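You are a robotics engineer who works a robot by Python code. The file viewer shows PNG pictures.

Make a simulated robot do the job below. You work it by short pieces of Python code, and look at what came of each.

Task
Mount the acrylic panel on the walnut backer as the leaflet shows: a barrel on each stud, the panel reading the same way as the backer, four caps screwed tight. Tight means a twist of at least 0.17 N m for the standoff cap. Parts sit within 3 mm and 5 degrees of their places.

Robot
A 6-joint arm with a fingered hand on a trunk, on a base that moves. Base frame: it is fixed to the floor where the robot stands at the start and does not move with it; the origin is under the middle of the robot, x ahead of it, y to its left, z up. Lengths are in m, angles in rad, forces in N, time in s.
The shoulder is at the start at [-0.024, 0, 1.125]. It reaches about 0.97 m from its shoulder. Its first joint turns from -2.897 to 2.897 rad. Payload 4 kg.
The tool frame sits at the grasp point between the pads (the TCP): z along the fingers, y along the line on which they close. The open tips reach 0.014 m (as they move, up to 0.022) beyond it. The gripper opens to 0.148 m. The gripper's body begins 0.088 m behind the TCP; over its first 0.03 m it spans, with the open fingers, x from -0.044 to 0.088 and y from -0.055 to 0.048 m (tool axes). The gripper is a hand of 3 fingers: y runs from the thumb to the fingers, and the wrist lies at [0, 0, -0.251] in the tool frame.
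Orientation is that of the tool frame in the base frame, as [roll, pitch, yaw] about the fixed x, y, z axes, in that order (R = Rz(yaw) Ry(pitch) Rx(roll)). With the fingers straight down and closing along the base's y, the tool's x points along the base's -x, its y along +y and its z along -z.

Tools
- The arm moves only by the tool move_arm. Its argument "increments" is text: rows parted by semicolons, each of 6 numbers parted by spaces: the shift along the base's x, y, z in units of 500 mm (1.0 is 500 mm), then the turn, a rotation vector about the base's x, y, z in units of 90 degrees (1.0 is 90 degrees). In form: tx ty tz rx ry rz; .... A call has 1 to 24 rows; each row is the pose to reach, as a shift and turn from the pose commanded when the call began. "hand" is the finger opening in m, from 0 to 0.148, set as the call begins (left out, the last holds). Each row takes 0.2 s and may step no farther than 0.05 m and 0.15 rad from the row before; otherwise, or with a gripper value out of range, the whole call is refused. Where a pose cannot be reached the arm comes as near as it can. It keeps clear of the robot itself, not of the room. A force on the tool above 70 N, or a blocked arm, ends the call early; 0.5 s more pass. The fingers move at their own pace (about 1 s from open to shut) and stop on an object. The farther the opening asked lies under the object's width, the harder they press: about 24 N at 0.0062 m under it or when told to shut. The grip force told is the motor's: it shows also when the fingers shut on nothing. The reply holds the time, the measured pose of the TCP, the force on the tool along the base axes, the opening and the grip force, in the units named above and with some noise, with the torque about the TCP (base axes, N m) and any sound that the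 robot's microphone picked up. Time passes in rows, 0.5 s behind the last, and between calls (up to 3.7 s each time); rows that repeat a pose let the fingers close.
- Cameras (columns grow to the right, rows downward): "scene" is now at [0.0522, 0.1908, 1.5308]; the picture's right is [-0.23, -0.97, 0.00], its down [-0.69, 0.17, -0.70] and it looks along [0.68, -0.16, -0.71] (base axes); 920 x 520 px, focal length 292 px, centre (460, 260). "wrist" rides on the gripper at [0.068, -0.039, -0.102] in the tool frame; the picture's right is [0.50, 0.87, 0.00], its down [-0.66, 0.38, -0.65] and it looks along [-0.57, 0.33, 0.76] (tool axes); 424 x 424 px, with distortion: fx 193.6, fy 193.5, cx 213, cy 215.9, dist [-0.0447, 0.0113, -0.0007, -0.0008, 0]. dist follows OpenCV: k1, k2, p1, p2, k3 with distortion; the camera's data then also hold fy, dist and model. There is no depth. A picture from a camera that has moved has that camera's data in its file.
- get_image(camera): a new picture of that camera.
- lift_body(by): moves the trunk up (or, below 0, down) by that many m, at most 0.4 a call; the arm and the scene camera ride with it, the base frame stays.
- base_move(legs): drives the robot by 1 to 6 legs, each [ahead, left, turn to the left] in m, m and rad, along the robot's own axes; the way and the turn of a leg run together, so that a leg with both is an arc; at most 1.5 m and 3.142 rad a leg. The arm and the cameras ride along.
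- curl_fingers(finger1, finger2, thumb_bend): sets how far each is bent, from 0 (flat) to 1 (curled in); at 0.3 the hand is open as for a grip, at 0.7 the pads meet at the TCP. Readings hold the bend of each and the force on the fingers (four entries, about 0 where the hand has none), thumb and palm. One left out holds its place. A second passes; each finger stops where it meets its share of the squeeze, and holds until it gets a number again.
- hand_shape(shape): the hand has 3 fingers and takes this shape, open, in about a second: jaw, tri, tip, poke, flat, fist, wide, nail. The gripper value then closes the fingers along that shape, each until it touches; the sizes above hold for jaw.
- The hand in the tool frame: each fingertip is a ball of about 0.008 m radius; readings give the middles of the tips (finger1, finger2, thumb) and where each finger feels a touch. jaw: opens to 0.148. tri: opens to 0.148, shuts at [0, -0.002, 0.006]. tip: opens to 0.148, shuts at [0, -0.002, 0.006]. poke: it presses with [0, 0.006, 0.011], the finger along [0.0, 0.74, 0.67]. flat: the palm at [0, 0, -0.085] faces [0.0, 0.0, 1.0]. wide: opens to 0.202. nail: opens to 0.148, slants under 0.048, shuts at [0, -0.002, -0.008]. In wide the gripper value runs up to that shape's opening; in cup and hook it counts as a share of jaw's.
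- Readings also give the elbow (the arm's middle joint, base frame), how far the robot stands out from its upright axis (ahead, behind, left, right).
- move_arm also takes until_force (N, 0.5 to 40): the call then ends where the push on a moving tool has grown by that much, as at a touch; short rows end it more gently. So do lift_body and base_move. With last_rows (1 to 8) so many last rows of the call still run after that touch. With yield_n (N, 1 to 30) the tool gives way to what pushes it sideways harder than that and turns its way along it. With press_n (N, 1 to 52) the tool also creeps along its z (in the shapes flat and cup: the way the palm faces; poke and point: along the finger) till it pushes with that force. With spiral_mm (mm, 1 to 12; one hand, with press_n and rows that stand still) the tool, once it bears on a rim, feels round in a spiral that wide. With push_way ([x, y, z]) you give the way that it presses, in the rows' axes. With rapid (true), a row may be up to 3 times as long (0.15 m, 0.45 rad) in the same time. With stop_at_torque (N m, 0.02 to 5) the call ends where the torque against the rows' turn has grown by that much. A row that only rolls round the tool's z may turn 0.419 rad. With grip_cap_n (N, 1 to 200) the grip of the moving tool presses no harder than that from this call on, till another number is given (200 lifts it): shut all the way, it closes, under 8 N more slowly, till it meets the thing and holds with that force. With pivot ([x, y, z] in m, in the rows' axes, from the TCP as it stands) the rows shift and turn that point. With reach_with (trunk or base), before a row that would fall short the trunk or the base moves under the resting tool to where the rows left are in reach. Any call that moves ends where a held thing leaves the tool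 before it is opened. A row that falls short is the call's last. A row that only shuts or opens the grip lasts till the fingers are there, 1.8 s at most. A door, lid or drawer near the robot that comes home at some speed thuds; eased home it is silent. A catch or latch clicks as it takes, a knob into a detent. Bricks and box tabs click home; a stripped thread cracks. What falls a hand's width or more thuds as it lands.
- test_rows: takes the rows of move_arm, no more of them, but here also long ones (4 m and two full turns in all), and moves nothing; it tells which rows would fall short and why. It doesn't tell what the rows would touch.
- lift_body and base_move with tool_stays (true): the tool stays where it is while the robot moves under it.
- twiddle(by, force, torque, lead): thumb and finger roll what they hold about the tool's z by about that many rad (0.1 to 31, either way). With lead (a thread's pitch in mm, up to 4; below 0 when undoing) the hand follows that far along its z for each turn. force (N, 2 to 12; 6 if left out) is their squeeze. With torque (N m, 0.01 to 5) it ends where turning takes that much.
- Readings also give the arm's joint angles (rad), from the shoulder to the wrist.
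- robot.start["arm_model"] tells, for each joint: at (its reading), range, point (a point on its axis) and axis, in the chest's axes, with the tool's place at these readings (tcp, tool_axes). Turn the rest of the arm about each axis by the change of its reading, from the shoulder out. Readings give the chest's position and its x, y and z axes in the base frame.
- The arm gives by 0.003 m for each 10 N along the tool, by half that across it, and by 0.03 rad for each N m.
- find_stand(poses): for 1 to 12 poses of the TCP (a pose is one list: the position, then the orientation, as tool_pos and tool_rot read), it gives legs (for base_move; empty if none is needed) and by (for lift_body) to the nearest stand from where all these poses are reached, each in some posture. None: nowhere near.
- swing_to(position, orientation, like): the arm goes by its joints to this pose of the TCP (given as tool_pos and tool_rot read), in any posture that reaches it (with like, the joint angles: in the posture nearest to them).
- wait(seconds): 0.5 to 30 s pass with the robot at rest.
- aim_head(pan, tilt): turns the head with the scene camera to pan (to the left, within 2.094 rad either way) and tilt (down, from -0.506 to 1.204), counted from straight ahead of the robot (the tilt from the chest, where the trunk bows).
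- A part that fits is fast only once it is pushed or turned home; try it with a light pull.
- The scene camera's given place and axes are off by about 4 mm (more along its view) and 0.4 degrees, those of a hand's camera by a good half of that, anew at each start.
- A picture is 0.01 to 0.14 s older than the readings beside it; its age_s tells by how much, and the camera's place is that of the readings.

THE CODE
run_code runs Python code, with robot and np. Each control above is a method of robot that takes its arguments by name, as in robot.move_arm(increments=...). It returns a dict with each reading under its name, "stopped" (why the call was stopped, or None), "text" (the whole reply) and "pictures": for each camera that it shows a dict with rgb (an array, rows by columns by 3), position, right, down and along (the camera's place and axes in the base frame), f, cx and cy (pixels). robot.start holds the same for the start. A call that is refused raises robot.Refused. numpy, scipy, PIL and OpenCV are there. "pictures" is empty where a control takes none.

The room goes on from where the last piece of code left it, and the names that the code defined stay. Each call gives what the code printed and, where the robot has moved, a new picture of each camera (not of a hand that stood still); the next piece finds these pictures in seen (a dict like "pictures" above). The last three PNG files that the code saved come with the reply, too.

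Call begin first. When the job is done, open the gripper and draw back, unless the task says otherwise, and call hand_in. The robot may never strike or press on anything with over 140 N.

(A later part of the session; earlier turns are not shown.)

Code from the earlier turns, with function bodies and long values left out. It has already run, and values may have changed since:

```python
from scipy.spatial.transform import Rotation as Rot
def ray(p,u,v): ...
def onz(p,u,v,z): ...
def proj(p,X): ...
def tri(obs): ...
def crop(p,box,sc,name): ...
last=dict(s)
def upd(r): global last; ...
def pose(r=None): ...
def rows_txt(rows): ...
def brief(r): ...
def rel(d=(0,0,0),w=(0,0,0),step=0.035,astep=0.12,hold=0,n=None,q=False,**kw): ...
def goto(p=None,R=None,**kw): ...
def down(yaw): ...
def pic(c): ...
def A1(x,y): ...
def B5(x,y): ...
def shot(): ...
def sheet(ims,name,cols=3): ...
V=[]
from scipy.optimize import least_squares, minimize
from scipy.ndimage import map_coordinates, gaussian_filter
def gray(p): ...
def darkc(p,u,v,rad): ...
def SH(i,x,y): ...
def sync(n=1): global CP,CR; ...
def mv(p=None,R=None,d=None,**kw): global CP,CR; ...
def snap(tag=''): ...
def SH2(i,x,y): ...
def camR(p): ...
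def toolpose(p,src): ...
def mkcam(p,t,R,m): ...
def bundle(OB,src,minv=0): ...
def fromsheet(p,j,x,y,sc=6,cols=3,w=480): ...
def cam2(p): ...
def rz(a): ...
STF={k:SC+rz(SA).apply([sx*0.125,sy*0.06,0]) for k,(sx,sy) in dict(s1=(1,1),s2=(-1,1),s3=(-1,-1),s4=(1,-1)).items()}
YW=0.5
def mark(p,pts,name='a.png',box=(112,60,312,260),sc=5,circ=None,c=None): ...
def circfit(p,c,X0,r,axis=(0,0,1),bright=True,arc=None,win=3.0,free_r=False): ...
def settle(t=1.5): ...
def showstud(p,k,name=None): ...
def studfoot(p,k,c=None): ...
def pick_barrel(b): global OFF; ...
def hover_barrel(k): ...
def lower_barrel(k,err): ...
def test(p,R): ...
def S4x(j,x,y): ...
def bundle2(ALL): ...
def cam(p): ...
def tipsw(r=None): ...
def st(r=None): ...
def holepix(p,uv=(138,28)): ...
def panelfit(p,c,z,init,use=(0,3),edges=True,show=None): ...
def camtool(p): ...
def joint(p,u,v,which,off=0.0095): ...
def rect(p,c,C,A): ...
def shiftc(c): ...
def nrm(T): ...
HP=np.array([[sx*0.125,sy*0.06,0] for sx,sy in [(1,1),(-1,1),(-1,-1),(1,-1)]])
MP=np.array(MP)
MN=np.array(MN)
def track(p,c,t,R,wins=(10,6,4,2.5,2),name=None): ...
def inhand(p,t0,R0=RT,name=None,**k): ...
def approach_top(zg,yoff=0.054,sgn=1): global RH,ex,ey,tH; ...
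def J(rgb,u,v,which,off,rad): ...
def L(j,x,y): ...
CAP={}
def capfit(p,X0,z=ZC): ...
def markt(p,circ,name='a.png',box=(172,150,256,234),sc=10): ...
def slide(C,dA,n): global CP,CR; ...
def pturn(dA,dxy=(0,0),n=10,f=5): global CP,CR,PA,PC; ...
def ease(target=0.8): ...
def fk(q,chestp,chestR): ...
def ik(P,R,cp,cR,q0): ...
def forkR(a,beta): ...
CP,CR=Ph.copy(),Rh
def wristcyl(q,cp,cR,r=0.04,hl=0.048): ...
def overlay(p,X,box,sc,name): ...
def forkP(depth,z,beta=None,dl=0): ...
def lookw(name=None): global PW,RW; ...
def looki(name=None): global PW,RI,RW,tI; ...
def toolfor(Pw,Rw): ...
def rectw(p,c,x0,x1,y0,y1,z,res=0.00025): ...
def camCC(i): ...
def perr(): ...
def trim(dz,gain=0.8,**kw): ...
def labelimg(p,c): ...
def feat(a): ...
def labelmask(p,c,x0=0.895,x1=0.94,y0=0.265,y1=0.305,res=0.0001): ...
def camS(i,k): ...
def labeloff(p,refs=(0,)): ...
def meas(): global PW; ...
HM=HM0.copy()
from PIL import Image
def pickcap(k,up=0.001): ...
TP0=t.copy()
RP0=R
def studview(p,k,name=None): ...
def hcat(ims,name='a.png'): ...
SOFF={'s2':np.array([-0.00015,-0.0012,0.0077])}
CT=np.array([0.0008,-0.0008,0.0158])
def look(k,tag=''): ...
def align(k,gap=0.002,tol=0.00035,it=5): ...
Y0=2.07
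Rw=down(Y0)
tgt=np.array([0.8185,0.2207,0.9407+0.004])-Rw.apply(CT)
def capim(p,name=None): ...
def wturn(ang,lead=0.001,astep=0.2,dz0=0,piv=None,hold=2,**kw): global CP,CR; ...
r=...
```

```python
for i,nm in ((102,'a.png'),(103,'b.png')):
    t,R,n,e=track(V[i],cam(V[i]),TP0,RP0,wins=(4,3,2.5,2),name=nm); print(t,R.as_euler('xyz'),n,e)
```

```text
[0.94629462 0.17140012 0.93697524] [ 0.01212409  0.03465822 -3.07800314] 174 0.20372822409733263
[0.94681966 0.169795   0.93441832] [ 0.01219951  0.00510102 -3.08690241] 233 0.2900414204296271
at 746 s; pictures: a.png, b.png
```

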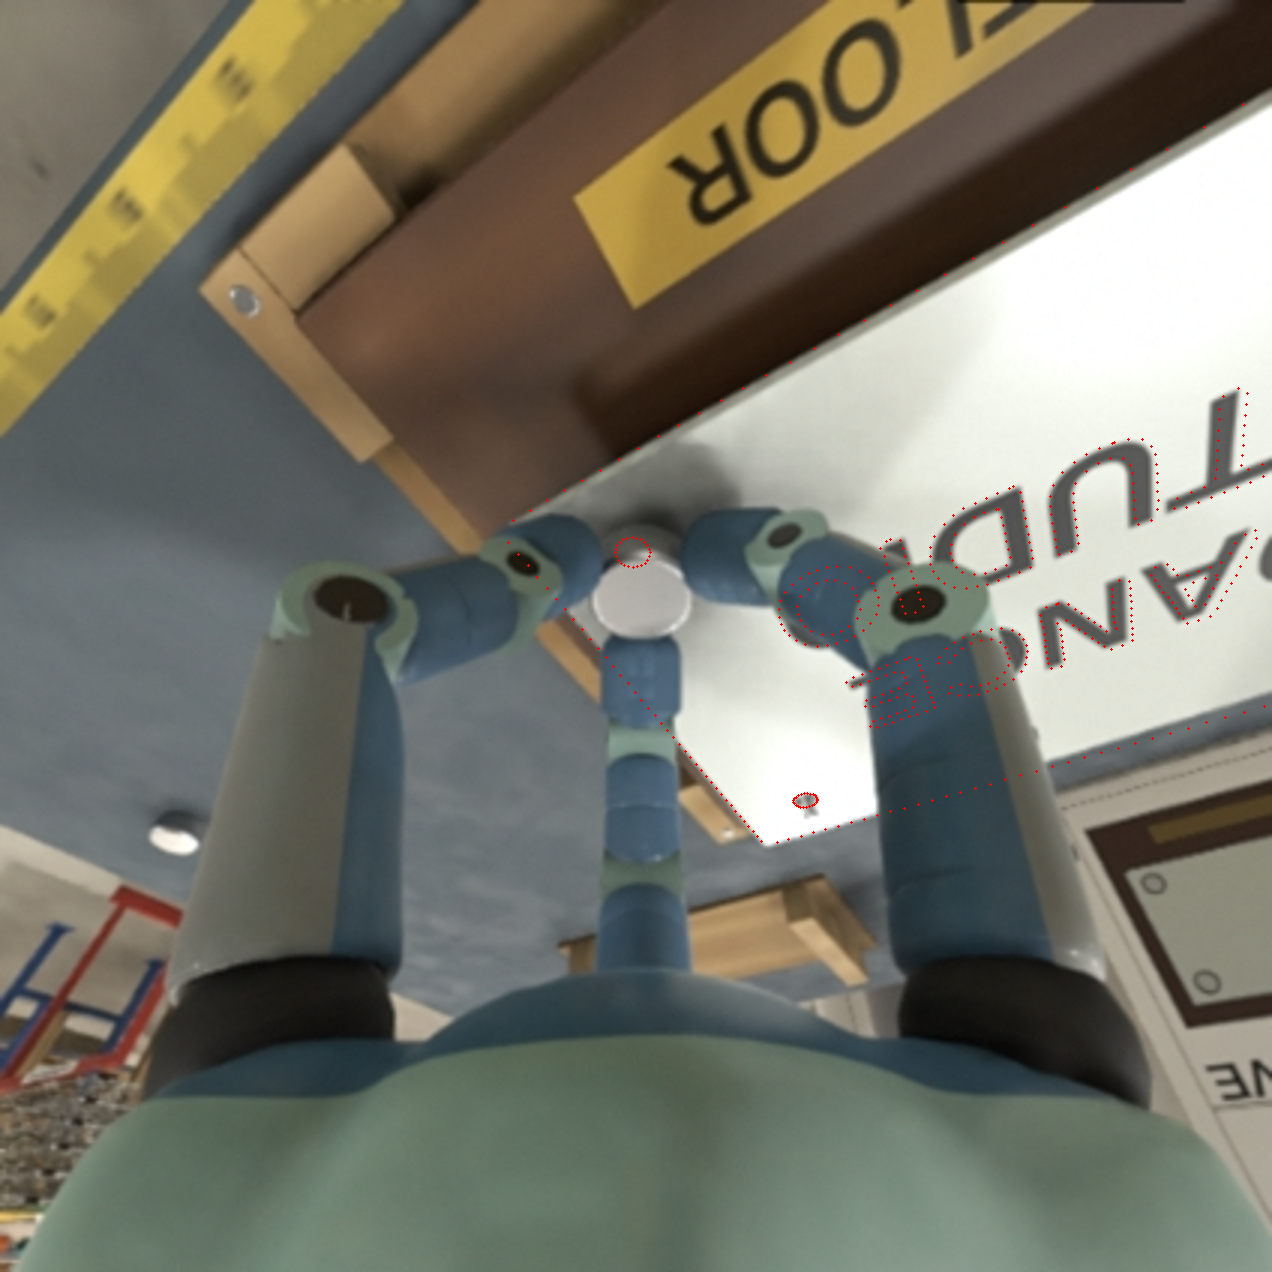

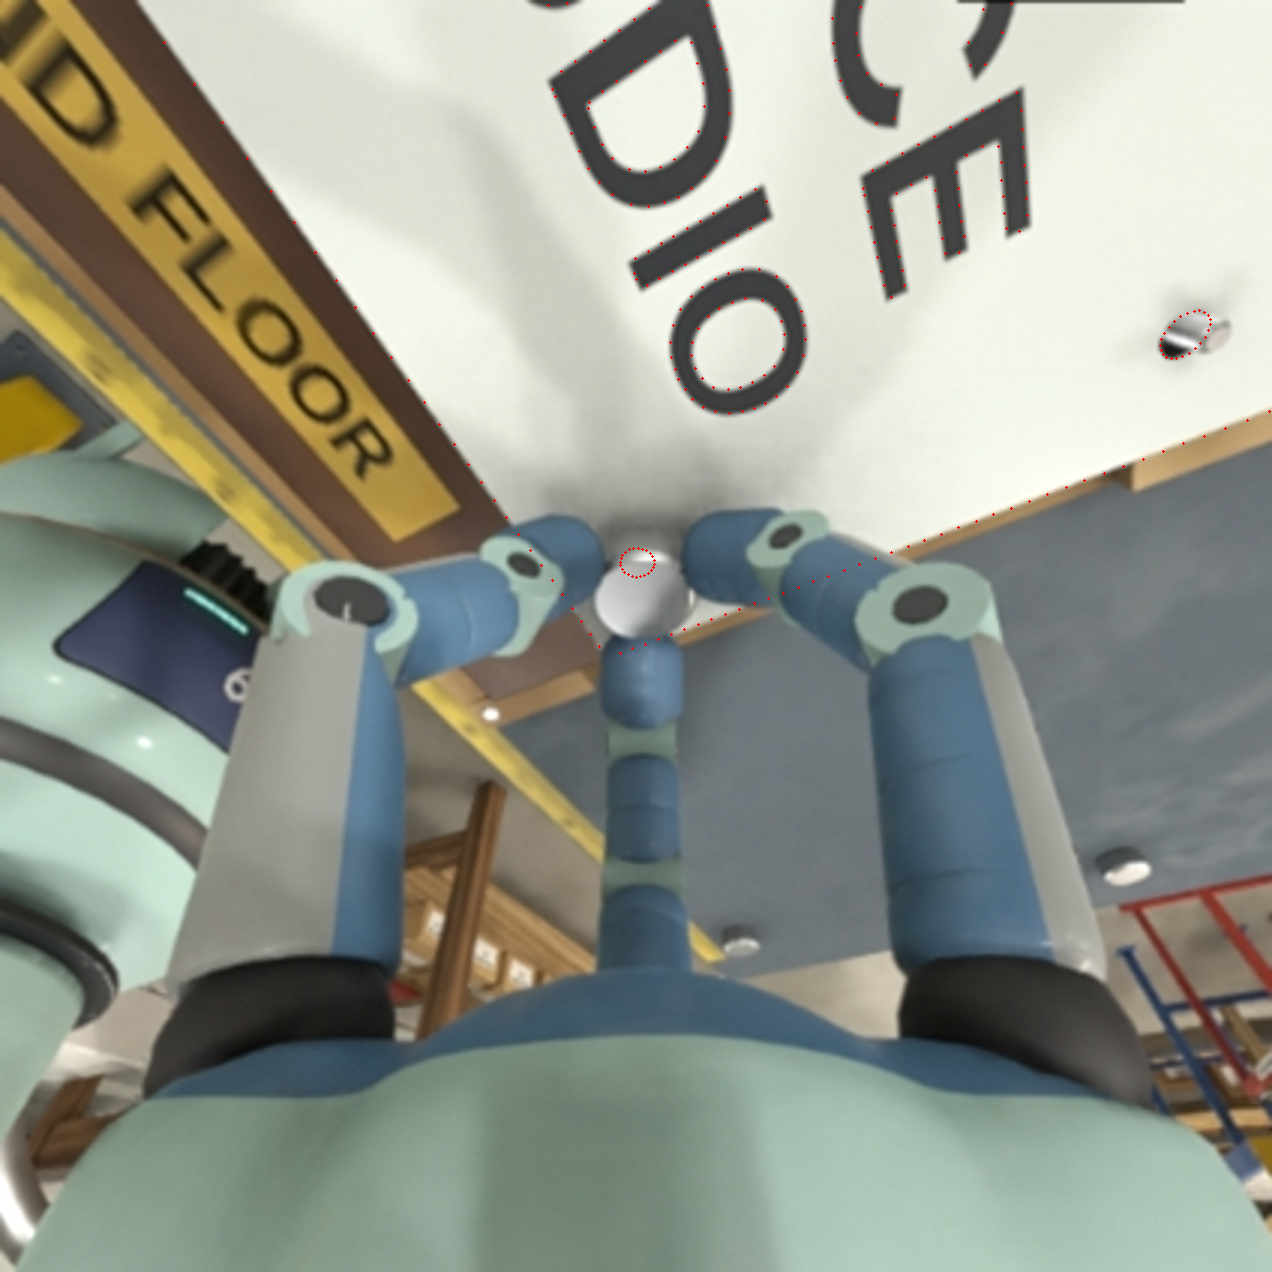

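```python
r=upd(robot.twiddle(by=6.28,force=6,torque=0.12,lead=1.0)); print(r['text'])
sync(); p=snap('tw1'); hcat([capim(V[-2]),capim(V[-1])])
```

```text
t: 773.7
tool_pos: [0.8179, 0.2204, 0.951]
tool_rot: [-3.136, -0.002, -0.936]
wrist_force: [0.0, -0.1, 0.0]
mean force: [0.19, -0.05, -0.17]
wrist_torque: [-0.01, 0.0, -0.02]
finger_gap: 0.0307
gripper_force: 0.0
shape: tip
bend: [0.62, 0.61, 0.62]
finger forces: [0.0, 0.1, 0.1, 0.0, 0.0, 0.0]
fingertips: [[0.0208, 0.0124, 0.006], [-0.0218, 0.012, 0.0062], [0.0005, -0.0236, 0.0058]]
joint angles: [-0.127, 0.175, 0.0, 2.262, -0.017, 0.578, 1.072]
elbow: [0.783, 0.4354, 1.4704]
trunk travel left (down, up): [-0.275, 0.042]
robot x, y, heading: [0.7744, 0.5612, -1.579]
stands out: [0.406, 0.278, 0.335, 0.26]
chest position: [0.7746, 0.6145, 1.1288]
chest axes: [[-0.0046, -0.9912, -0.1321], [1.0, -0.0046, 0.0], [-0.0006, -0.1321, 0.9912]]
head pan, tilt: [0.0, 1.152]
fingers rolled: 6.283
strokes: 4
104 read-cmd [0. 0. 0.] [ 0. -0. -0.] cam-cmd [ 1.2 -0.4 -0.3]
at 775 s; pictures: scene, wrist, a.png
```

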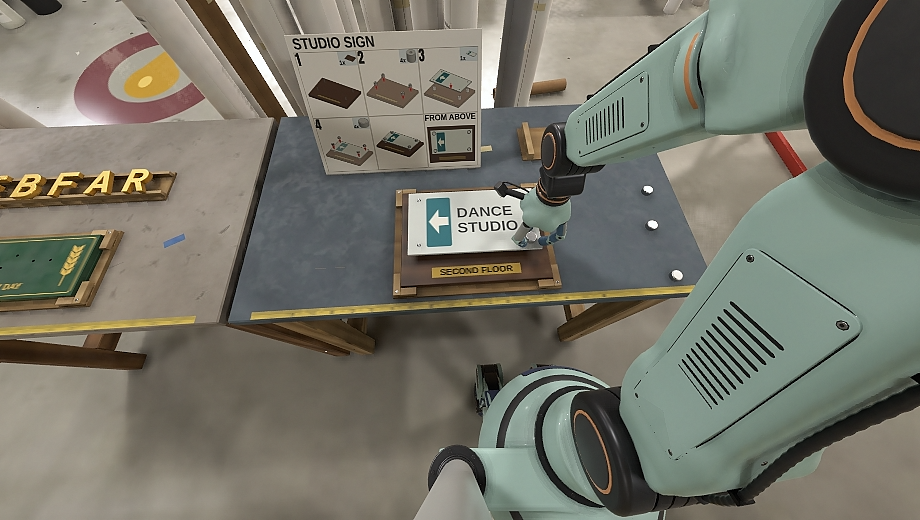

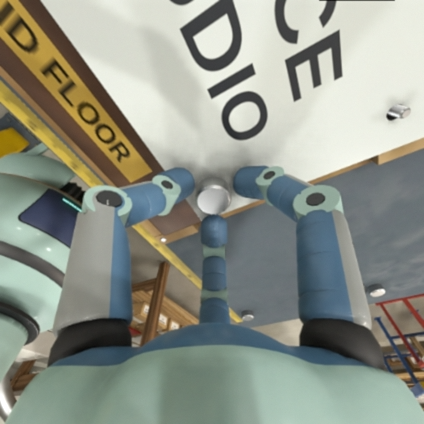

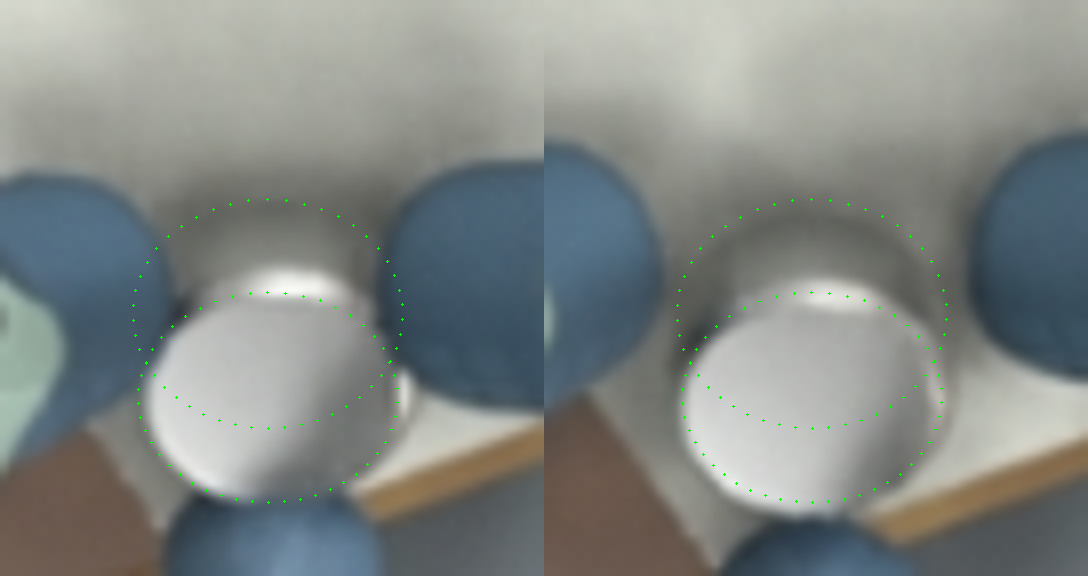

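```python
def track2(p,c,t,R,wins=(4,3,2,1.5,1.5)):
    g=gaussian_filter(p['rgb'][...,0].astype(float),0.6)
    # use printed features (not the outline, whose side face can mislead) with a tilt prior
    inner=(np.abs(MP[:,0])<0.143)&(np.abs(MP[:,1])<0.078)&(np.min(np.linalg.norm(MP[:,None,:2]-HP[None,:,:2],axis=2),1)>0.007)
    for win in wins:
        Pw=t+R.apply(MP); uv=proj(c,Pw); tg=proj(c,t+R.apply(MP+0.0005*np.cross([0,0,1],MN)))-uv; nn=proj(c,t+R.apply(MP+0.0005*MN))-uv
        n=np.stack([tg[:,1],-tg[:,0]],1); n/=np.linalg.norm(n,axis=1)[:,None]; n*=np.sign((n*nn).sum(1))[:,None]
        outl=(np.abs(MP[:,0])>=0.143)|(np.abs(MP[:,1])>=0.078)
        faceaway=((R.apply(-MN)*(c['position']-Pw)).sum(1)<0)
        ok=(uv[:,0]>3)&(uv[:,0]<420)&(uv[:,1]>3)&(uv[:,1]<340)&((Pw-c['position'])@c['along']>0.02)&(inner|(outl&faceaway))
        ok[ok]&=HM[uv[ok,1].astype(int),uv[ok,0].astype(int)]==0
        ts=np.arange(-win,win+.01,0.1); Q=uv[ok][:,None]+ts[None,:,None]*n[ok][:,None]
        dv=np.gradient(map_coordinates(g,[Q[...,1],Q[...,0]],order=3,mode='nearest'),axis=1)*10
        j=dv.argmax(1); ar=np.arange(len(j)); good=(dv[ar,j]>12)&(j>0)&(j<len(ts)-1)
        E=Q[ar,j][good];N=n[ok][good];M=MP[ok][good]
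        def f(x):
            RR=Rot.from_rotvec(x[3:])*R
            return np.r_[((proj(c,t+x[:3]+RR.apply(M))-E)*N).sum(1),np.repeat(RR.apply([0,0,1])[:2]/0.003*0.1,9)]
        o=least_squares(f,np.zeros(6),loss='soft_l1',f_scale=0.3,x_scale=[.001]*3+[.01]*3); t=t+o.x[:3];R=Rot.from_rotvec(o.x[3:])*R
    return t,R,len(E),np.median(np.abs(o.fun))
TP0=np.array([0.9469,0.169,0.9335]); RP0=Rot.from_rotvec([0,0,0.053-np.pi])
for i in range(93,105):
    c=cam(V[i]); t,R,n,e=track2(V[i],c,TP0,RP0); tt,TR=toolpose(V[i],'avg')
    Hs=t+R.apply(HP); H=Hs[np.argmin(np.linalg.norm(Hs[:,:2]-STF['s2'][:2],axis=1))]
    print(i,t.round(4),R.as_euler('xyz').round(4),n,round(e,2),'stud foot in tool',(TR.inv().apply(H+SOFF['s2']*[1,1,0]-tt)*1000).round(2))
```

```text
93 [0.9476 0.1692 0.9331] [ 3.0000e-04  2.1000e-03 -3.0877e+00] 226 0.1 stud foot in tool [-0.13  0.49 50.71]
94 [0.9473 0.1679 0.9338] [ 1.2000e-03  1.8000e-03 -3.0877e+00] 237 0.1 stud foot in tool [ 18.42 -10.68  34.04]
95 [0.9471 0.1685 0.9329] [ 5.0000e-04 -2.0000e-03 -3.0886e+00] 516 0.1 stud foot in tool [ 18.61 -11.14  37.13]
96 [0.9475 0.1689 0.9334] [-7.0000e-04 -2.5000e-03 -3.0889e+00] 488 0.1 stud foot in tool [ 0.94 -0.28 26.33]
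97 [0.9472 0.1692 0.9328] [ 1.000e-04 -3.000e-03 -3.088e+00] 485 0.1 stud foot in tool [-0.5   0.14 26.33]
98 [0.9485 0.1693 0.9337] [-8.0000e-04 -2.5000e-03 -3.0888e+00] 489 0.1 stud foot in tool [ 0.27 -1.26 26.08]
99 [0.9471 0.1687 0.9329] [-5.0000e-04 -2.4000e-03 -3.0886e+00] 488 0.1 stud foot in tool [-0.15 -0.46 25.97]
100 [0.9468 0.169  0.9334] [-3.0000e-04 -2.8000e-03 -3.0884e+00] 491 0.1 stud foot in tool [ 0.11 -0.98 26.25]
101 [0.9481 0.1688 0.9335] [ 4.0000e-04 -2.2000e-03 -3.0881e+00] 468 0.1 stud foot in tool [ 1.12 -0.65 19.72]
102 [0.947  0.1686 0.9328] [-2.4000e-03  1.3000e-03 -3.0883e+00] 116 0.09 stud foot in tool [ 1.07 -0.54 19.47]
103 [0.9468 0.1697 0.9342] [ 0.0103  0.0034 -3.087 ] 233 0.3 stud foot in tool [ 0.57 -0.09 20.11]
104 [0.9468 0.1689 0.9333] [ 1.1700e-02  2.8000e-03 -3.0874e+00] 239 0.3 stud foot in tool [-0.45 -0.42 18.52]
at 775 s; pictures: none, as the robot has not moved
```

```python
def tw(by,torque,force=6,lead=1.0):
    r=upd(robot.twiddle(by=by,force=force,torque=torque,lead=lead))
    skip=('shape','bend','fingertips','joint angles','elbow','trunk travel left (down, up)','robot x, y, heading','stands out','chest position','chest axes','head pan, tilt')
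    print(' | '.join(l for l in r['text'].split('\n') if l.split(':')[0] not in skip)); return r
r=tw(18,0.12)
sync(); p=snap('tw2'); hcat([capim(V[-2]),capim(V[-1])])
def foot(p,k):
    c=cam(p); t,R,n,e=track2(p,c,TP0,RP0); tt,TR=toolpose(p,'avg')
    Hs=t+R.apply(HP); H=Hs[np.argmin(np.linalg.norm(Hs[:,:2]-STF[k][:2],axis=1))]
    F=TR.inv().apply(H+SOFF[k]*[1,1,0]-tt)
    print('  panel',t.round(4),R.as_euler('xyz').round(4),n,round(e,2),'stud foot in tool',(F*1000).round(2)); return F
foot(p,'s2')
```

```text
t: 849.6 | tool_pos: [0.8191, 0.221, 0.948] | tool_rot: [-3.128, 0.008, -2.032] | wrist_force: [0.2, -0.2, -0.3] | mean force: [-0.2, 0.15, 0.3] | wrist_torque: [-0.02, -0.03, -0.05] | finger_gap: 0.0288 | gripper_force: 0.0 | finger forces: [0.1, 0.0, 0.0, 0.0, 0.0, 0.0] | fingers rolled: 16.825 | strokes: 9 | stopped: the twist at the wrist rose to the torque asked for
105 read-cmd [0. 0. 0.] [-0. -0.  0.] cam-cmd [-0.2  1.3  0.3]
  panel [0.9473 0.1696 0.9331] [ 6.0000e-03 -1.2000e-03 -3.0878e+00] 282 0.2 stud foot in tool [ 0.02 -0.13 15.11]
at 851 s; pictures: scene, wrist, a.png
```

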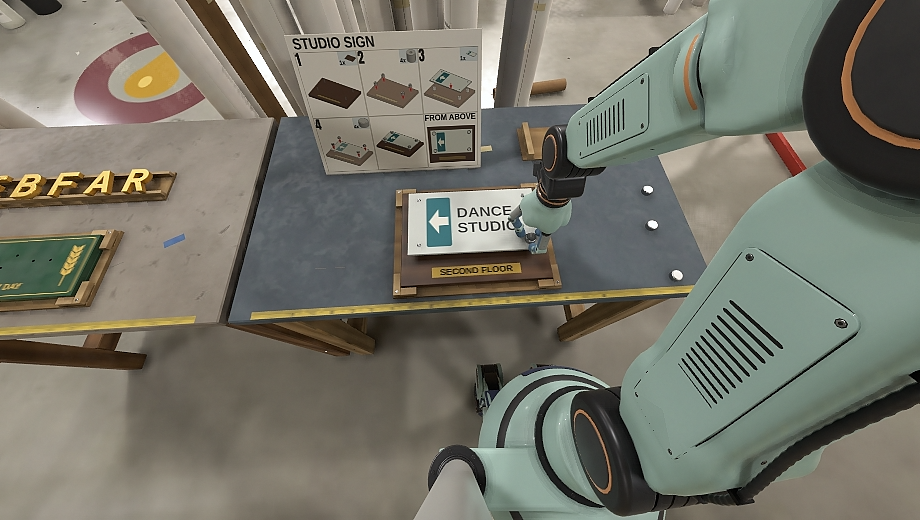

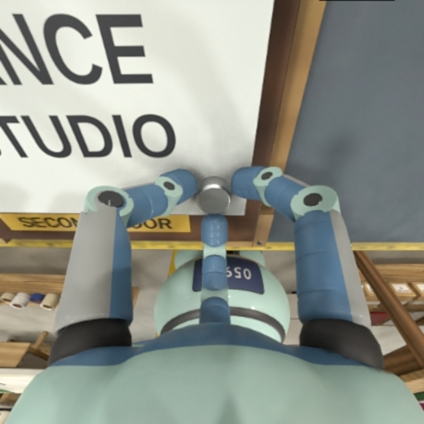

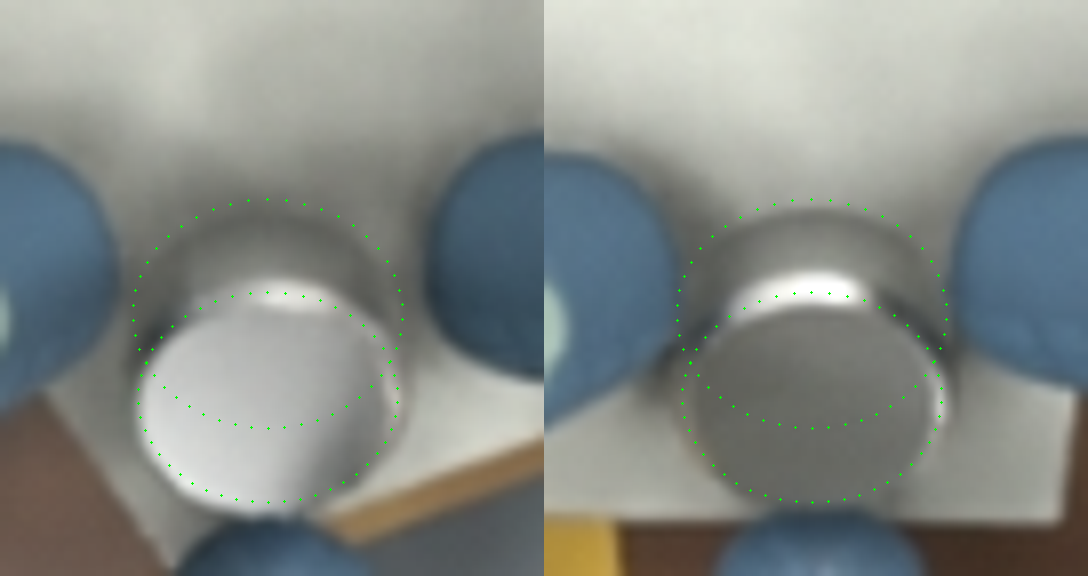

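```python
def tq(n=6):
    T=[];F=[]
    for i in range(n):
        r=upd(robot.wait(seconds=0.5)); T.append(r['wrist_torque']);F.append(r['mean force'])
    return np.mean(T,0),np.mean(F,0),np.std(np.array(T)[:,2])
mv(d=[0,0,0.0008],hand=0.036,grip_cap_n=200,hold=2)
mv(R=down(-1.2),hold=1); settle(1)
F=foot(snap(),'s2'); mv(d=CR.apply(F-[0.0005,-0.0005,0.0158]),hold=2); F=foot(snap(),'s2')
T0,F0,s=tq(10); print('base',T0.round(3),F0.round(2),round(s,3))
r=mv(d=[0,0,0],hand=0,grip_cap_n=20,hold=6); st(r); print(r['finger_gap'],r['gripper_force'])
T,Fo,s=tq(6); print('grip',(T-T0).round(3),Fo.round(2))
for i in range(8):
    r=wturn(0.04,lead=0,piv=F.copy(),hold=1)
    T,Fo,s=tq(4); print(i,'   tq',(T-T0).round(3),Fo.round(2),round(s,3))
    if (T-T0)[2]>0.22: break
st()
```

```text
106 read-cmd [-0.8  0.  -0.2] [-1.7  4.3 -4. ] cam-cmd [-0.9 -0.1 -0.4]
  panel [0.9468 0.1691 0.9336] [ 0.0085  0.0045 -3.0871] 239 0.29 stud foot in tool [ 0.18 -0.64 16.  ]
107 read-cmd [-4.1  0.1 -0.4] [-1.7  4.3 -4. ] cam-cmd [-2.   1.3  0.3]
  panel [0.9446 0.1692 0.9336] [ 0.0084  0.0042 -3.0869] 231 0.27 stud foot in tool [ 1.09 -0.26 15.97]
base [ 0.007  0.006 -0.003] [ 0.01 -0.07 -0.04] 0.016
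863.9 pos [0.8172, 0.2224, 0.9488] mf [-1.24, 0.64, -0.11] tq [0.03, 0.0, 0.01] ff [17.0, 16.5, 0.0, 0.1, 16.5, 0.0] 
   tips [[0.0155, 0.0093, 0.0047], [-0.0113, 0.0074, 0.0052], [0.0, -0.0175, 0.0045]] 
   touch [[0.012, 0.0065, 0.0053], [-0.0095, 0.0049, 0.0049], [0.0009, -0.013, 0.0058]]
0.0209 20.4
grip [0.013 0.012 0.006] [-2.24  1.26  0.2 ]
867.6 [0.8174, 0.2223, 0.949] [3.14, 0.003, -1.243] F [-2.7, 1.9, 1.0] None tq [0.05, 0.03, 0.1] ff [18.2, 15.8, 0.0, 0.0, 18.9, 0.1] ["joints allow a turn about the tool's z of: [1.571, -4.363]"]
0    tq [0.008 0.052 0.076] [-3.21  2.88 -0.06] 0.013
870.1 [0.8174, 0.2225, 0.9491] [3.139, 0.004, -1.276] F [-3.2, 1.5, -0.1] None tq [0.0, 0.05, 0.08] ff [19.6, 15.4, 0.1, 0.0, 18.9, 0.0] ["joints allow a turn about the tool's z of: [1.571, -4.363]"]
1    tq [0.018 0.047 0.12 ] [-3.18  1.03  0.01] 0.019
872.9 [0.8177, 0.2225, 0.9492] [3.14, 0.003, -1.318] F [-3.4, 0.7, 1.0] None tq [-0.02, 0.04, 0.15] ff [19.2, 15.9, 0.0, 0.0, 17.9, 0.0] ["joints allow a turn about the tool's z of: [1.396, -4.363]"]
2    tq [0.018 0.049 0.138] [-3.26  0.86 -0.07] 0.026
875.3 [0.8174, 0.2222, 0.9493] [3.139, 0.005, -1.355] F [-1.9, 1.9, -0.2] None tq [0.05, 0.04, 0.07] ff [17.8, 17.3, 0.0, 0.0, 18.0, 0.0] ["joints allow a turn about the tool's z of: [1.396, -4.538]"]
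3    tq [0.048 0.016 0.078] [-2.66  1.26  0.12] 0.017
878.2 [0.8172, 0.2208, 0.9507] [3.141, -0.005, -1.402] F [-1.2, -0.4, 6.5] None tq [0.0, -0.06, 0.06] ff [8.6, 8.4, 0.0, 0.1, 10.2, 0.0] ["joints allow a turn about the tool's z of: [1.396, -4.538]"]
4    tq [-0.042 -0.024  0.058] [-1.13  0.26  6.3 ] 0.023
880.9 [0.8172, 0.222, 0.9539] [-3.141, -0.001, -1.444] F [0.3, 1.3, 7.3] None tq [0.0, 0.0, 0.08] ff [4.9, 5.4, 0.0, 0.0, 5.1, 0.1] ["joints allow a turn about the tool's z of: [1.396, -4.538]"]
5    tq [-0.004 -0.019  0.056] [-1.38  1.35  7.69] 0.008
883.5 [0.8174, 0.222, 0.9542] [-3.139, -0.005, -1.482] F [0.4, 1.7, 6.9] None tq [0.02, 0.0, 0.07] ff [4.2, 5.8, 0.0, 0.0, 4.3, 0.1] ["joints allow a turn about the tool's z of: [1.396, -4.538]"]
6    tq [ 0.02  -0.019  0.05 ] [-0.74  1.6   7.52] 0.018
886.0 [0.8175, 0.2218, 0.9538] [-3.141, -0.004, -1.519] F [-0.9, 2.7, 10.1] None tq [0.02, 0.01, 0.07] ff [4.2, 7.3, 0.0, 0.0, 5.9, 0.1] ["joints allow a turn about the tool's z of: [1.222, -4.712]"]
7    tq [ 0.038 -0.014  0.068] [-0.28  3.01 10.03] 0.021
888.0 pos [0.8175, 0.2218, 0.9538] mf [-0.32, 3.02, 9.83] tq [0.04, 0.0, 0.09] ff [4.1, 7.3, 0.0, 0.0, 6.0, 0.1] 
   tips [[0.014, 0.008, 0.0038], [-0.0131, 0.0065, 0.005], [0.0004, -0.017, 0.0045]] 
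   touch [[0.0106, 0.006, 0.0082], [-0.0097, 0.006, 0.0081], [0.0009, -0.0134, 0.008]]
at 888 s; pictures: scene, wrist
```

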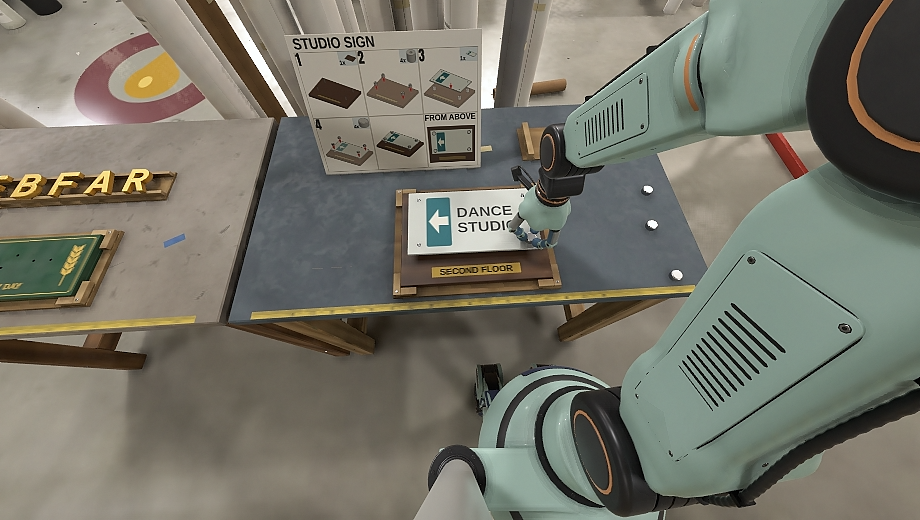

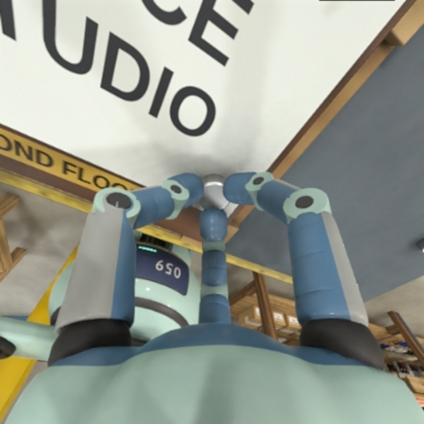

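```python
mv(d=[0,0,0.004],hold=1); r=mv(d=[0,0,0],hand=0.034,grip_cap_n=200,hold=4); st(r)
mv(R=down(-1.0)); settle(0.5)
F=foot(snap(),'s2'); mv(d=CR.apply(F-[0.0,-0.0003,0.0170]),hold=2); F=foot(snap(),'s2')
r=mv(d=[0,0,-0.005],step=0.0005,until_force=2.0); st(r)
F=foot(snap(),'s2'); st(); capim(V[-1],'a.png')
```

```text
891.0 pos [0.8178, 0.2213, 0.9537] mf [-0.17, 0.36, 0.67] tq [-0.02, 0.0, 0.03] ff [0.1, 0.0, 0.0, 0.1, 0.0, 0.1] 
   tips [[0.0214, 0.013, 0.005], [-0.0227, 0.0134, 0.0061], [-0.0002, -0.0246, 0.0063]] 
   touch None
108 read-cmd [-0.7 -0.   0. ] [ 2.   0.6 -4. ] cam-cmd [ 0.5 -0.5  0.2]
  panel [0.9471 0.1695 0.9344] [ 1.0900e-02  1.7000e-03 -3.0858e+00] 239 0.3 stud foot in tool [-0.18  0.4  19.12]
109 read-cmd [-0.2 -0.7 -1.5] [ 0.3 -0.5 -4. ] cam-cmd [ 0.2 -0.9 -0.2]
  panel [0.9465 0.1687 0.9335] [ 1.2700e-02  2.6000e-03 -3.0859e+00] 237 0.3 stud foot in tool [-0.17  0.37 17.24]
{'t': 896.3, 'tool_pos': [0.8179, 0.2206, 0.9472], 'tool_rot': [-3.141, 0.0, -1.004], 'wrist_force': [0.9, 0.7, 0.1], 'wrist_torque': [0.04, -0.04, -0.02], 'finger_gap': 0.0354, 'gripper_force': 0.1, 'stopped': "stopped in row 6: the force on the tool changed by as much as was asked; the commanded pose now lies on the row's line, as far along as the tool got"}
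   ['touch: [-, -, [0.0012, -0.027, 0.0151]]', "joints allow a turn about the tool's z of: [1.745, -4.189]", "stopped in row 6: the force on the tool changed by as much as was asked; the commanded pose now lies on the row's line, as far along as the tool got"]
896.3 pos [0.8179, 0.2206, 0.9472] mf None tq [0.04, -0.04, -0.02] ff [0.0, 0.1, 0.0, 0.1, 0.5, 0.1] 
   tips [[0.0214, 0.013, 0.005], [-0.0227, 0.0134, 0.0061], [-0.0002, -0.0246, 0.0063]] 
   touch [None, None, [0.0012, -0.027, 0.0151]]
110 read-cmd [0. 0. 0.] [0. 0. 0.] cam-cmd [-0.4  0.9  1.9]
  panel [0.9465 0.1691 0.9339] [ 1.3200e-02  2.5000e-03 -3.0872e+00] 230 0.3 stud foot in tool [ 0.35 -0.58 15.28]
896.9 pos [0.8179, 0.2206, 0.9472] mf [0.11, 0.08, 0.57] tq [0.0, -0.02, 0.0] ff [0.0, 0.0, 0.1, 0.0, 0.4, 0.0] 
   tips [[0.0214, 0.013, 0.005], [-0.0227, 0.0134, 0.0061], [-0.0003, -0.0236, 0.0054]] 
   touch [None, None, [0.0007, -0.0255, 0.0148]]
at 897 s; pictures: scene, wrist, a.png
```

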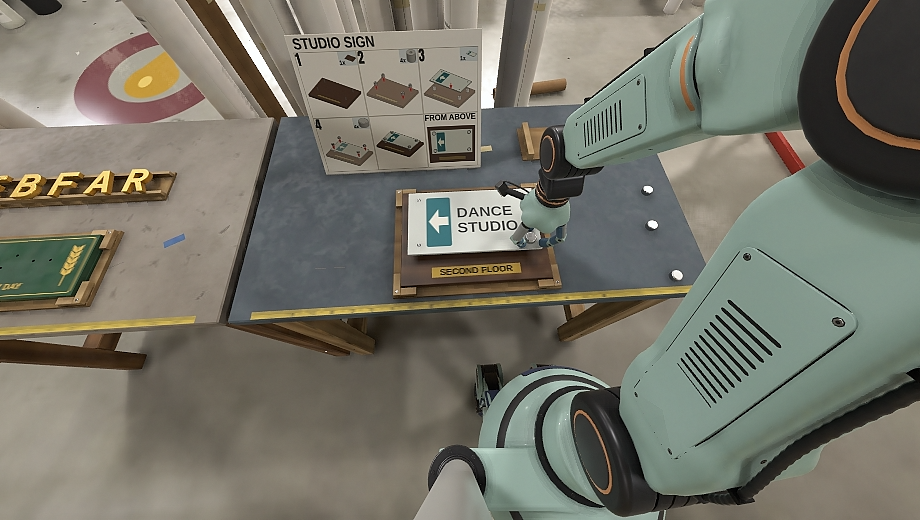

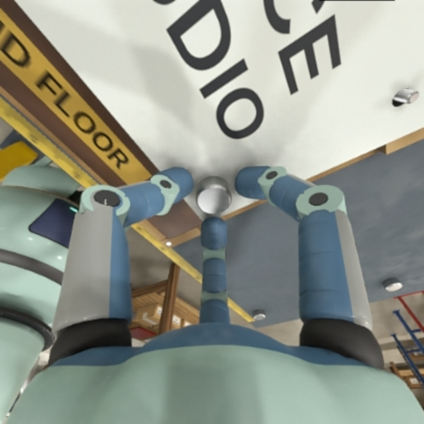

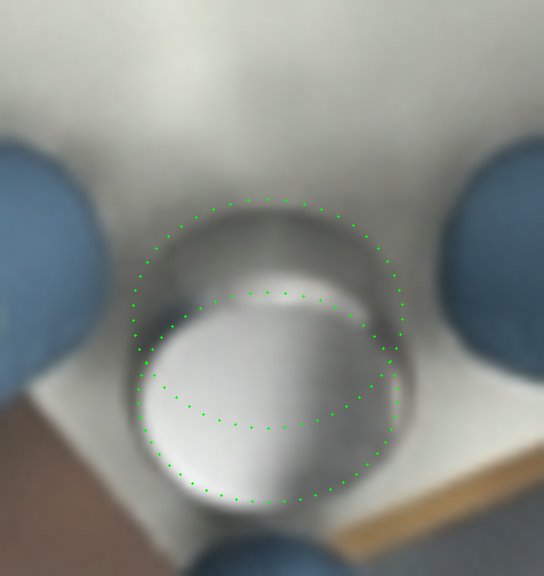

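```python
mv(d=[0,0,-0.0012],hold=2); st()
r=mv(d=[0,0,0],hand=0,grip_cap_n=200,hold=4); st(r); print(r['finger_gap'],r['gripper_force'])
T,Fo,s=tq(4); print('grip',(T-T0).round(3),Fo.round(2))
for i in range(6):
    r=wturn(0.04,lead=0,piv=np.zeros(3),hold=1)
    T,Fo,s=tq(4); print(i,'   tq',(T-T0).round(3),Fo.round(2),round(s,3),last['touch'])
    if (T-T0)[2]>0.22 or Fo[2]>5: break
st()
```

```text
897.6 pos [0.8172, 0.2198, 0.9482] mf [-0.01, 0.19, 3.09] tq [0.03, 0.04, 0.0] ff [0.1, 3.3, 0.0, 0.0, 0.6, 0.0] 
   tips [[0.0214, 0.013, 0.005], [-0.022, 0.0125, 0.0057], [-0.0003, -0.0245, 0.0061]] 
   touch [None, [-0.0203, 0.0129, 0.0155], [0.0011, -0.0269, 0.0149]]
899.1 pos [0.8165, 0.2214, 0.9473] mf [0.38, 1.3, 3.26] tq [0.05, -0.06, 0.01] ff [20.4, 20.0, 0.0, 0.1, 26.0, 0.1] 
   tips [[0.0154, 0.0103, 0.0056], [-0.014, 0.0077, 0.0054], [0.0001, -0.0187, 0.0057]] 
   touch [[0.0116, 0.0072, 0.0049], [-0.0101, 0.006, 0.0051], [-0.0002, -0.0139, 0.007]]
0.022 24.3
grip [ 0.043 -0.116 -0.007] [1.39 2.   1.92]
901.9 [0.8172, 0.2228, 0.948] [-3.138, 0.003, -1.044] F [0.6, 1.6, 3.8] None tq [0.04, -0.15, -0.02] ff [22.9, 19.9, 0.1, 0.0, 30.5, 0.0] ["joints allow a turn about the tool's z of: [1.745, -4.189]"]
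0    tq [ 0.048 -0.126  0.03 ] [0.68 0.65 2.97] 0.018 [[0.0118, 0.0057, 0.0049], [-0.0097, 0.0038, 0.0056], [-0.0001, -0.0142, 0.0063]]
904.4 [0.8172, 0.2227, 0.948] [-3.138, -0.003, -1.08] F [-1.2, 0.4, -0.1] None tq [0.01, -0.02, 0.08] ff [22.3, 20.3, 0.0, 0.0, 27.7, 0.0] ["joints allow a turn about the tool's z of: [1.745, -4.189]"]
1    tq [ 0.018 -0.058  0.058] [-0.38  0.25 -0.14] 0.011 [[0.0118, 0.0059, 0.0049], [-0.0099, 0.0053, 0.0055], [-0.0004, -0.0136, 0.0061]]
907.1 [0.8173, 0.2229, 0.948] [3.139, 0.001, -1.119] F [0.3, -0.4, 0.8] None tq [0.0, -0.06, 0.09] ff [22.9, 20.0, 0.0, 0.0, 28.2, 0.1] ["joints allow a turn about the tool's z of: [1.745, -4.189]"]
2    tq [ 0.013 -0.034  0.118] [0.52 0.28 0.01] 0.032 [[0.012, 0.0053, 0.0052], [-0.01, 0.004, 0.0051], [0.0, -0.0127, 0.0064]]
910.0 [0.8173, 0.2233, 0.9479] [3.141, 0.002, -1.16] F [2.1, 0.7, 0.3] None tq [0.03, -0.03, 0.11] ff [24.2, 18.6, 0.1, 0.0, 26.5, 0.0] ["joints allow a turn about the tool's z of: [1.571, -4.189]"]
3    tq [-0.005 -0.051  0.128] [2.65 0.79 0.13] 0.017 [[0.0131, 0.0063, 0.0046], [-0.0088, 0.0054, 0.0055], [-0.0005, -0.0126, 0.0063]]
913.0 [0.817, 0.2226, 0.9476] [-3.141, 0.002, -1.202] F [1.0, 2.1, 0.0] None tq [0.03, -0.04, 0.13] ff [24.8, 20.0, 0.0, 0.0, 24.8, 0.0] ["joints allow a turn about the tool's z of: [1.571, -4.363]"]
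4    tq [ 0.003 -0.024  0.183] [0.98 2.23 0.13] 0.021 [[0.0118, 0.006, 0.0052], [-0.0089, 0.0055, 0.0053], [0.001, -0.0115, 0.0045]]
915.9 [0.817, 0.2224, 0.9476] [3.141, 0.002, -1.235] F [4.1, 2.1, -0.5] None tq [0.02, -0.02, 0.18] ff [24.1, 19.1, 0.0, 0.1, 24.7, 0.0] ["joints allow a turn about the tool's z of: [1.571, -4.363]"]
5    tq [ 0.003 -0.034  0.213] [3.54 2.36 0.64] 0.024 [[0.012, 0.0056, 0.0049], [-0.009, 0.0055, 0.0046], [0.0008, -0.0123, 0.005]]
918.0 pos [0.817, 0.2223, 0.9477] mf [4.04, 2.6, 0.75] tq [0.01, 0.0, 0.17] ff [23.7, 19.0, 0.1, 0.1, 24.6, 0.2] 
   tips [[0.0158, 0.0091, 0.0053], [-0.0133, 0.0081, 0.005], [-0.0004, -0.0173, 0.0045]] 
   touch [[0.012, 0.0056, 0.0049], [-0.009, 0.0055, 0.0046], [0.0008, -0.0123, 0.005]]
at 918 s; pictures: scene, wrist
```

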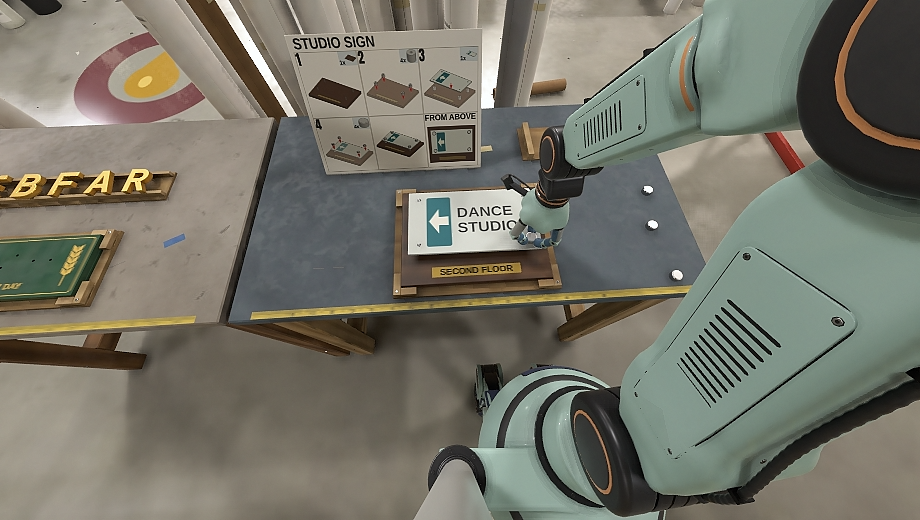

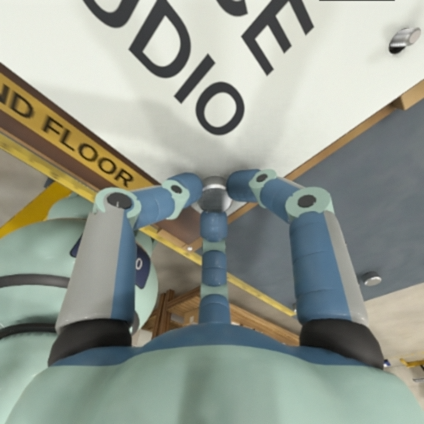

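```python
T,Fo,s=tq(8); print('   tq',(T-T0).round(3),Fo.round(2),round(s,3))
for i in range(4):
    r=wturn(0.035,lead=0,piv=np.zeros(3),hold=1)
    T,Fo,s=tq(6); print(i,'   tq',(T-T0).round(3),Fo.round(2),round(s,3),last['touch'])
    if (T-T0)[2]>0.245 or Fo[2]>5: break
st()
```

```text
tq [ 0.003 -0.035  0.193] [3.52 2.24 0.39] 0.013
923.0 [0.817, 0.2222, 0.9478] [-3.14, -0.002, -1.272] F [3.6, 3.1, -0.1] None tq [0.03, -0.06, 0.24] ff [23.5, 19.0, 0.0, 0.0, 23.7, 0.0] ["joints allow a turn about the tool's z of: [1.571, -4.363]"]
0    tq [ 0.04  -0.071  0.223] [3.7  2.82 0.52] 0.019 [[0.0123, 0.0068, 0.0052], [-0.009, 0.0047, 0.0045], [0.0002, -0.0131, 0.0062]]
926.9 [0.8172, 0.2223, 0.9476] [-3.141, 0.003, -1.309] F [3.6, 2.5, 1.8] None tq [0.0, -0.03, 0.22] ff [24.1, 19.6, 0.0, 0.0, 25.3, 0.0] ["joints allow a turn about the tool's z of: [1.571, -4.363]"]
1    tq [ 0.016 -0.051  0.218] [3.92 2.94 2.45] 0.026 [[0.012, 0.0081, 0.0045], [-0.0091, 0.0064, 0.005], [0.0014, -0.0128, 0.0065]]
930.9 [0.8171, 0.2223, 0.9477] [-3.138, 0.0, -1.343] F [3.7, 0.5, -0.2] None tq [0.02, -0.04, 0.21] ff [24.3, 19.3, 0.0, 0.1, 22.6, 0.0] ["joints allow a turn about the tool's z of: [1.396, -4.538]"]
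2    tq [ 0.005 -0.034  0.218] [ 3.33  0.77 -0.1 ] 0.013 [[0.0123, 0.0069, 0.0053], [-0.0098, 0.0067, 0.0048], [0.0015, -0.0133, 0.0041]]
934.8 [0.8171, 0.2223, 0.9477] [-3.137, 0.002, -1.376] F [3.7, 1.7, 1.2] None tq [0.0, -0.02, 0.26] ff [24.7, 19.6, 0.0, 0.0, 22.6, 0.0] ["joints allow a turn about the tool's z of: [1.396, -4.538]"]
3    tq [-0.014 -0.019  0.215] [ 3.38  0.89 -0.09] 0.018 [[0.0119, 0.007, 0.0051], [-0.0086, 0.006, 0.0053], [0.0008, -0.0128, 0.0051]]
937.9 pos [0.8171, 0.2223, 0.9477] mf [3.29, 0.98, 0.14] tq [0.01, -0.01, 0.21] ff [24.6, 19.7, 0.0, 0.1, 22.6, 0.0] 
   tips [[0.0158, 0.0091, 0.0053], [-0.0133, 0.0081, 0.005], [-0.0004, -0.0173, 0.0045]] 
   touch [[0.0119, 0.007, 0.0051], [-0.0086, 0.006, 0.0053], [0.0008, -0.0128, 0.0051]]
at 938 s; pictures: scene, wrist
```

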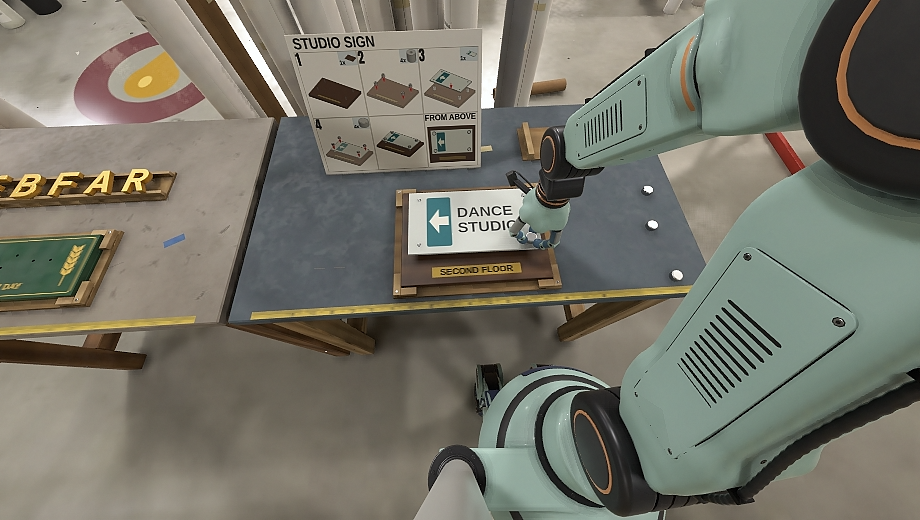

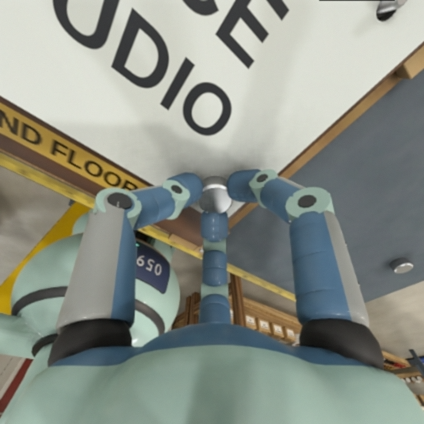

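```python
r=mv(d=[0,0,0],hand=0.036,hold=4); st(r)
mv(d=[0,0,0.03],step=0.008); settle(0.5); p=snap('cap s2 done'); foot(p,'s2'); Image.fromarray(p['rgb']).crop((130,60,300,230)).resize((850,850),Image.BICUBIC).save('b.png')
mv(p=[CP[0],CP[1],1.0])
X=CAP['c4']
mv(p=[X[0],X[1],1.0],R=down(YW),hand=0.036); mv(p=[X[0],X[1],0.935]); settle(2)
p=snap('c4'); X,rr,e=capfit(p,CAP['c4']); print(X,rr,e); mark(p,[X],circ=[(X,rr)],box=(152,110,272,230),sc=6)
```

```text
940.0 pos [0.8178, 0.2225, 0.9483] mf [0.5, 0.28, 1.17] tq [0.0, 0.0, -0.01] ff [0.9, 0.9, 0.0, 0.1, 1.2, 0.0] 
   tips [[0.0235, 0.0125, 0.0061], [-0.0217, 0.013, 0.0061], [0.0004, -0.027, 0.0067]] 
   touch [[0.0215, 0.0132, 0.0147], [-0.0198, 0.0142, 0.015], [0.0012, -0.0285, 0.0149]]
111 read-cmd [-1.1  1.9  1.1] [ 3.7 -3.4  4. ] cam-cmd [-0.9  2.1  1. ]
  panel [0.9462 0.1694 0.9334] [ 7.7000e-03  6.0000e-04 -3.0873e+00] 282 0.2 stud foot in tool [ 1.64 -0.81 44.1 ]
112 read-cmd [-1.   0.6 -1.3] [ 0.9  1.6 -0. ] cam-cmd [-1.6 -0.5  0.4]
[0.4977693  0.15756898 0.8895    ] 0.01239450301867387 0.00011528898847745946
at 950 s; pictures: scene, wrist, b.png, a.png
```

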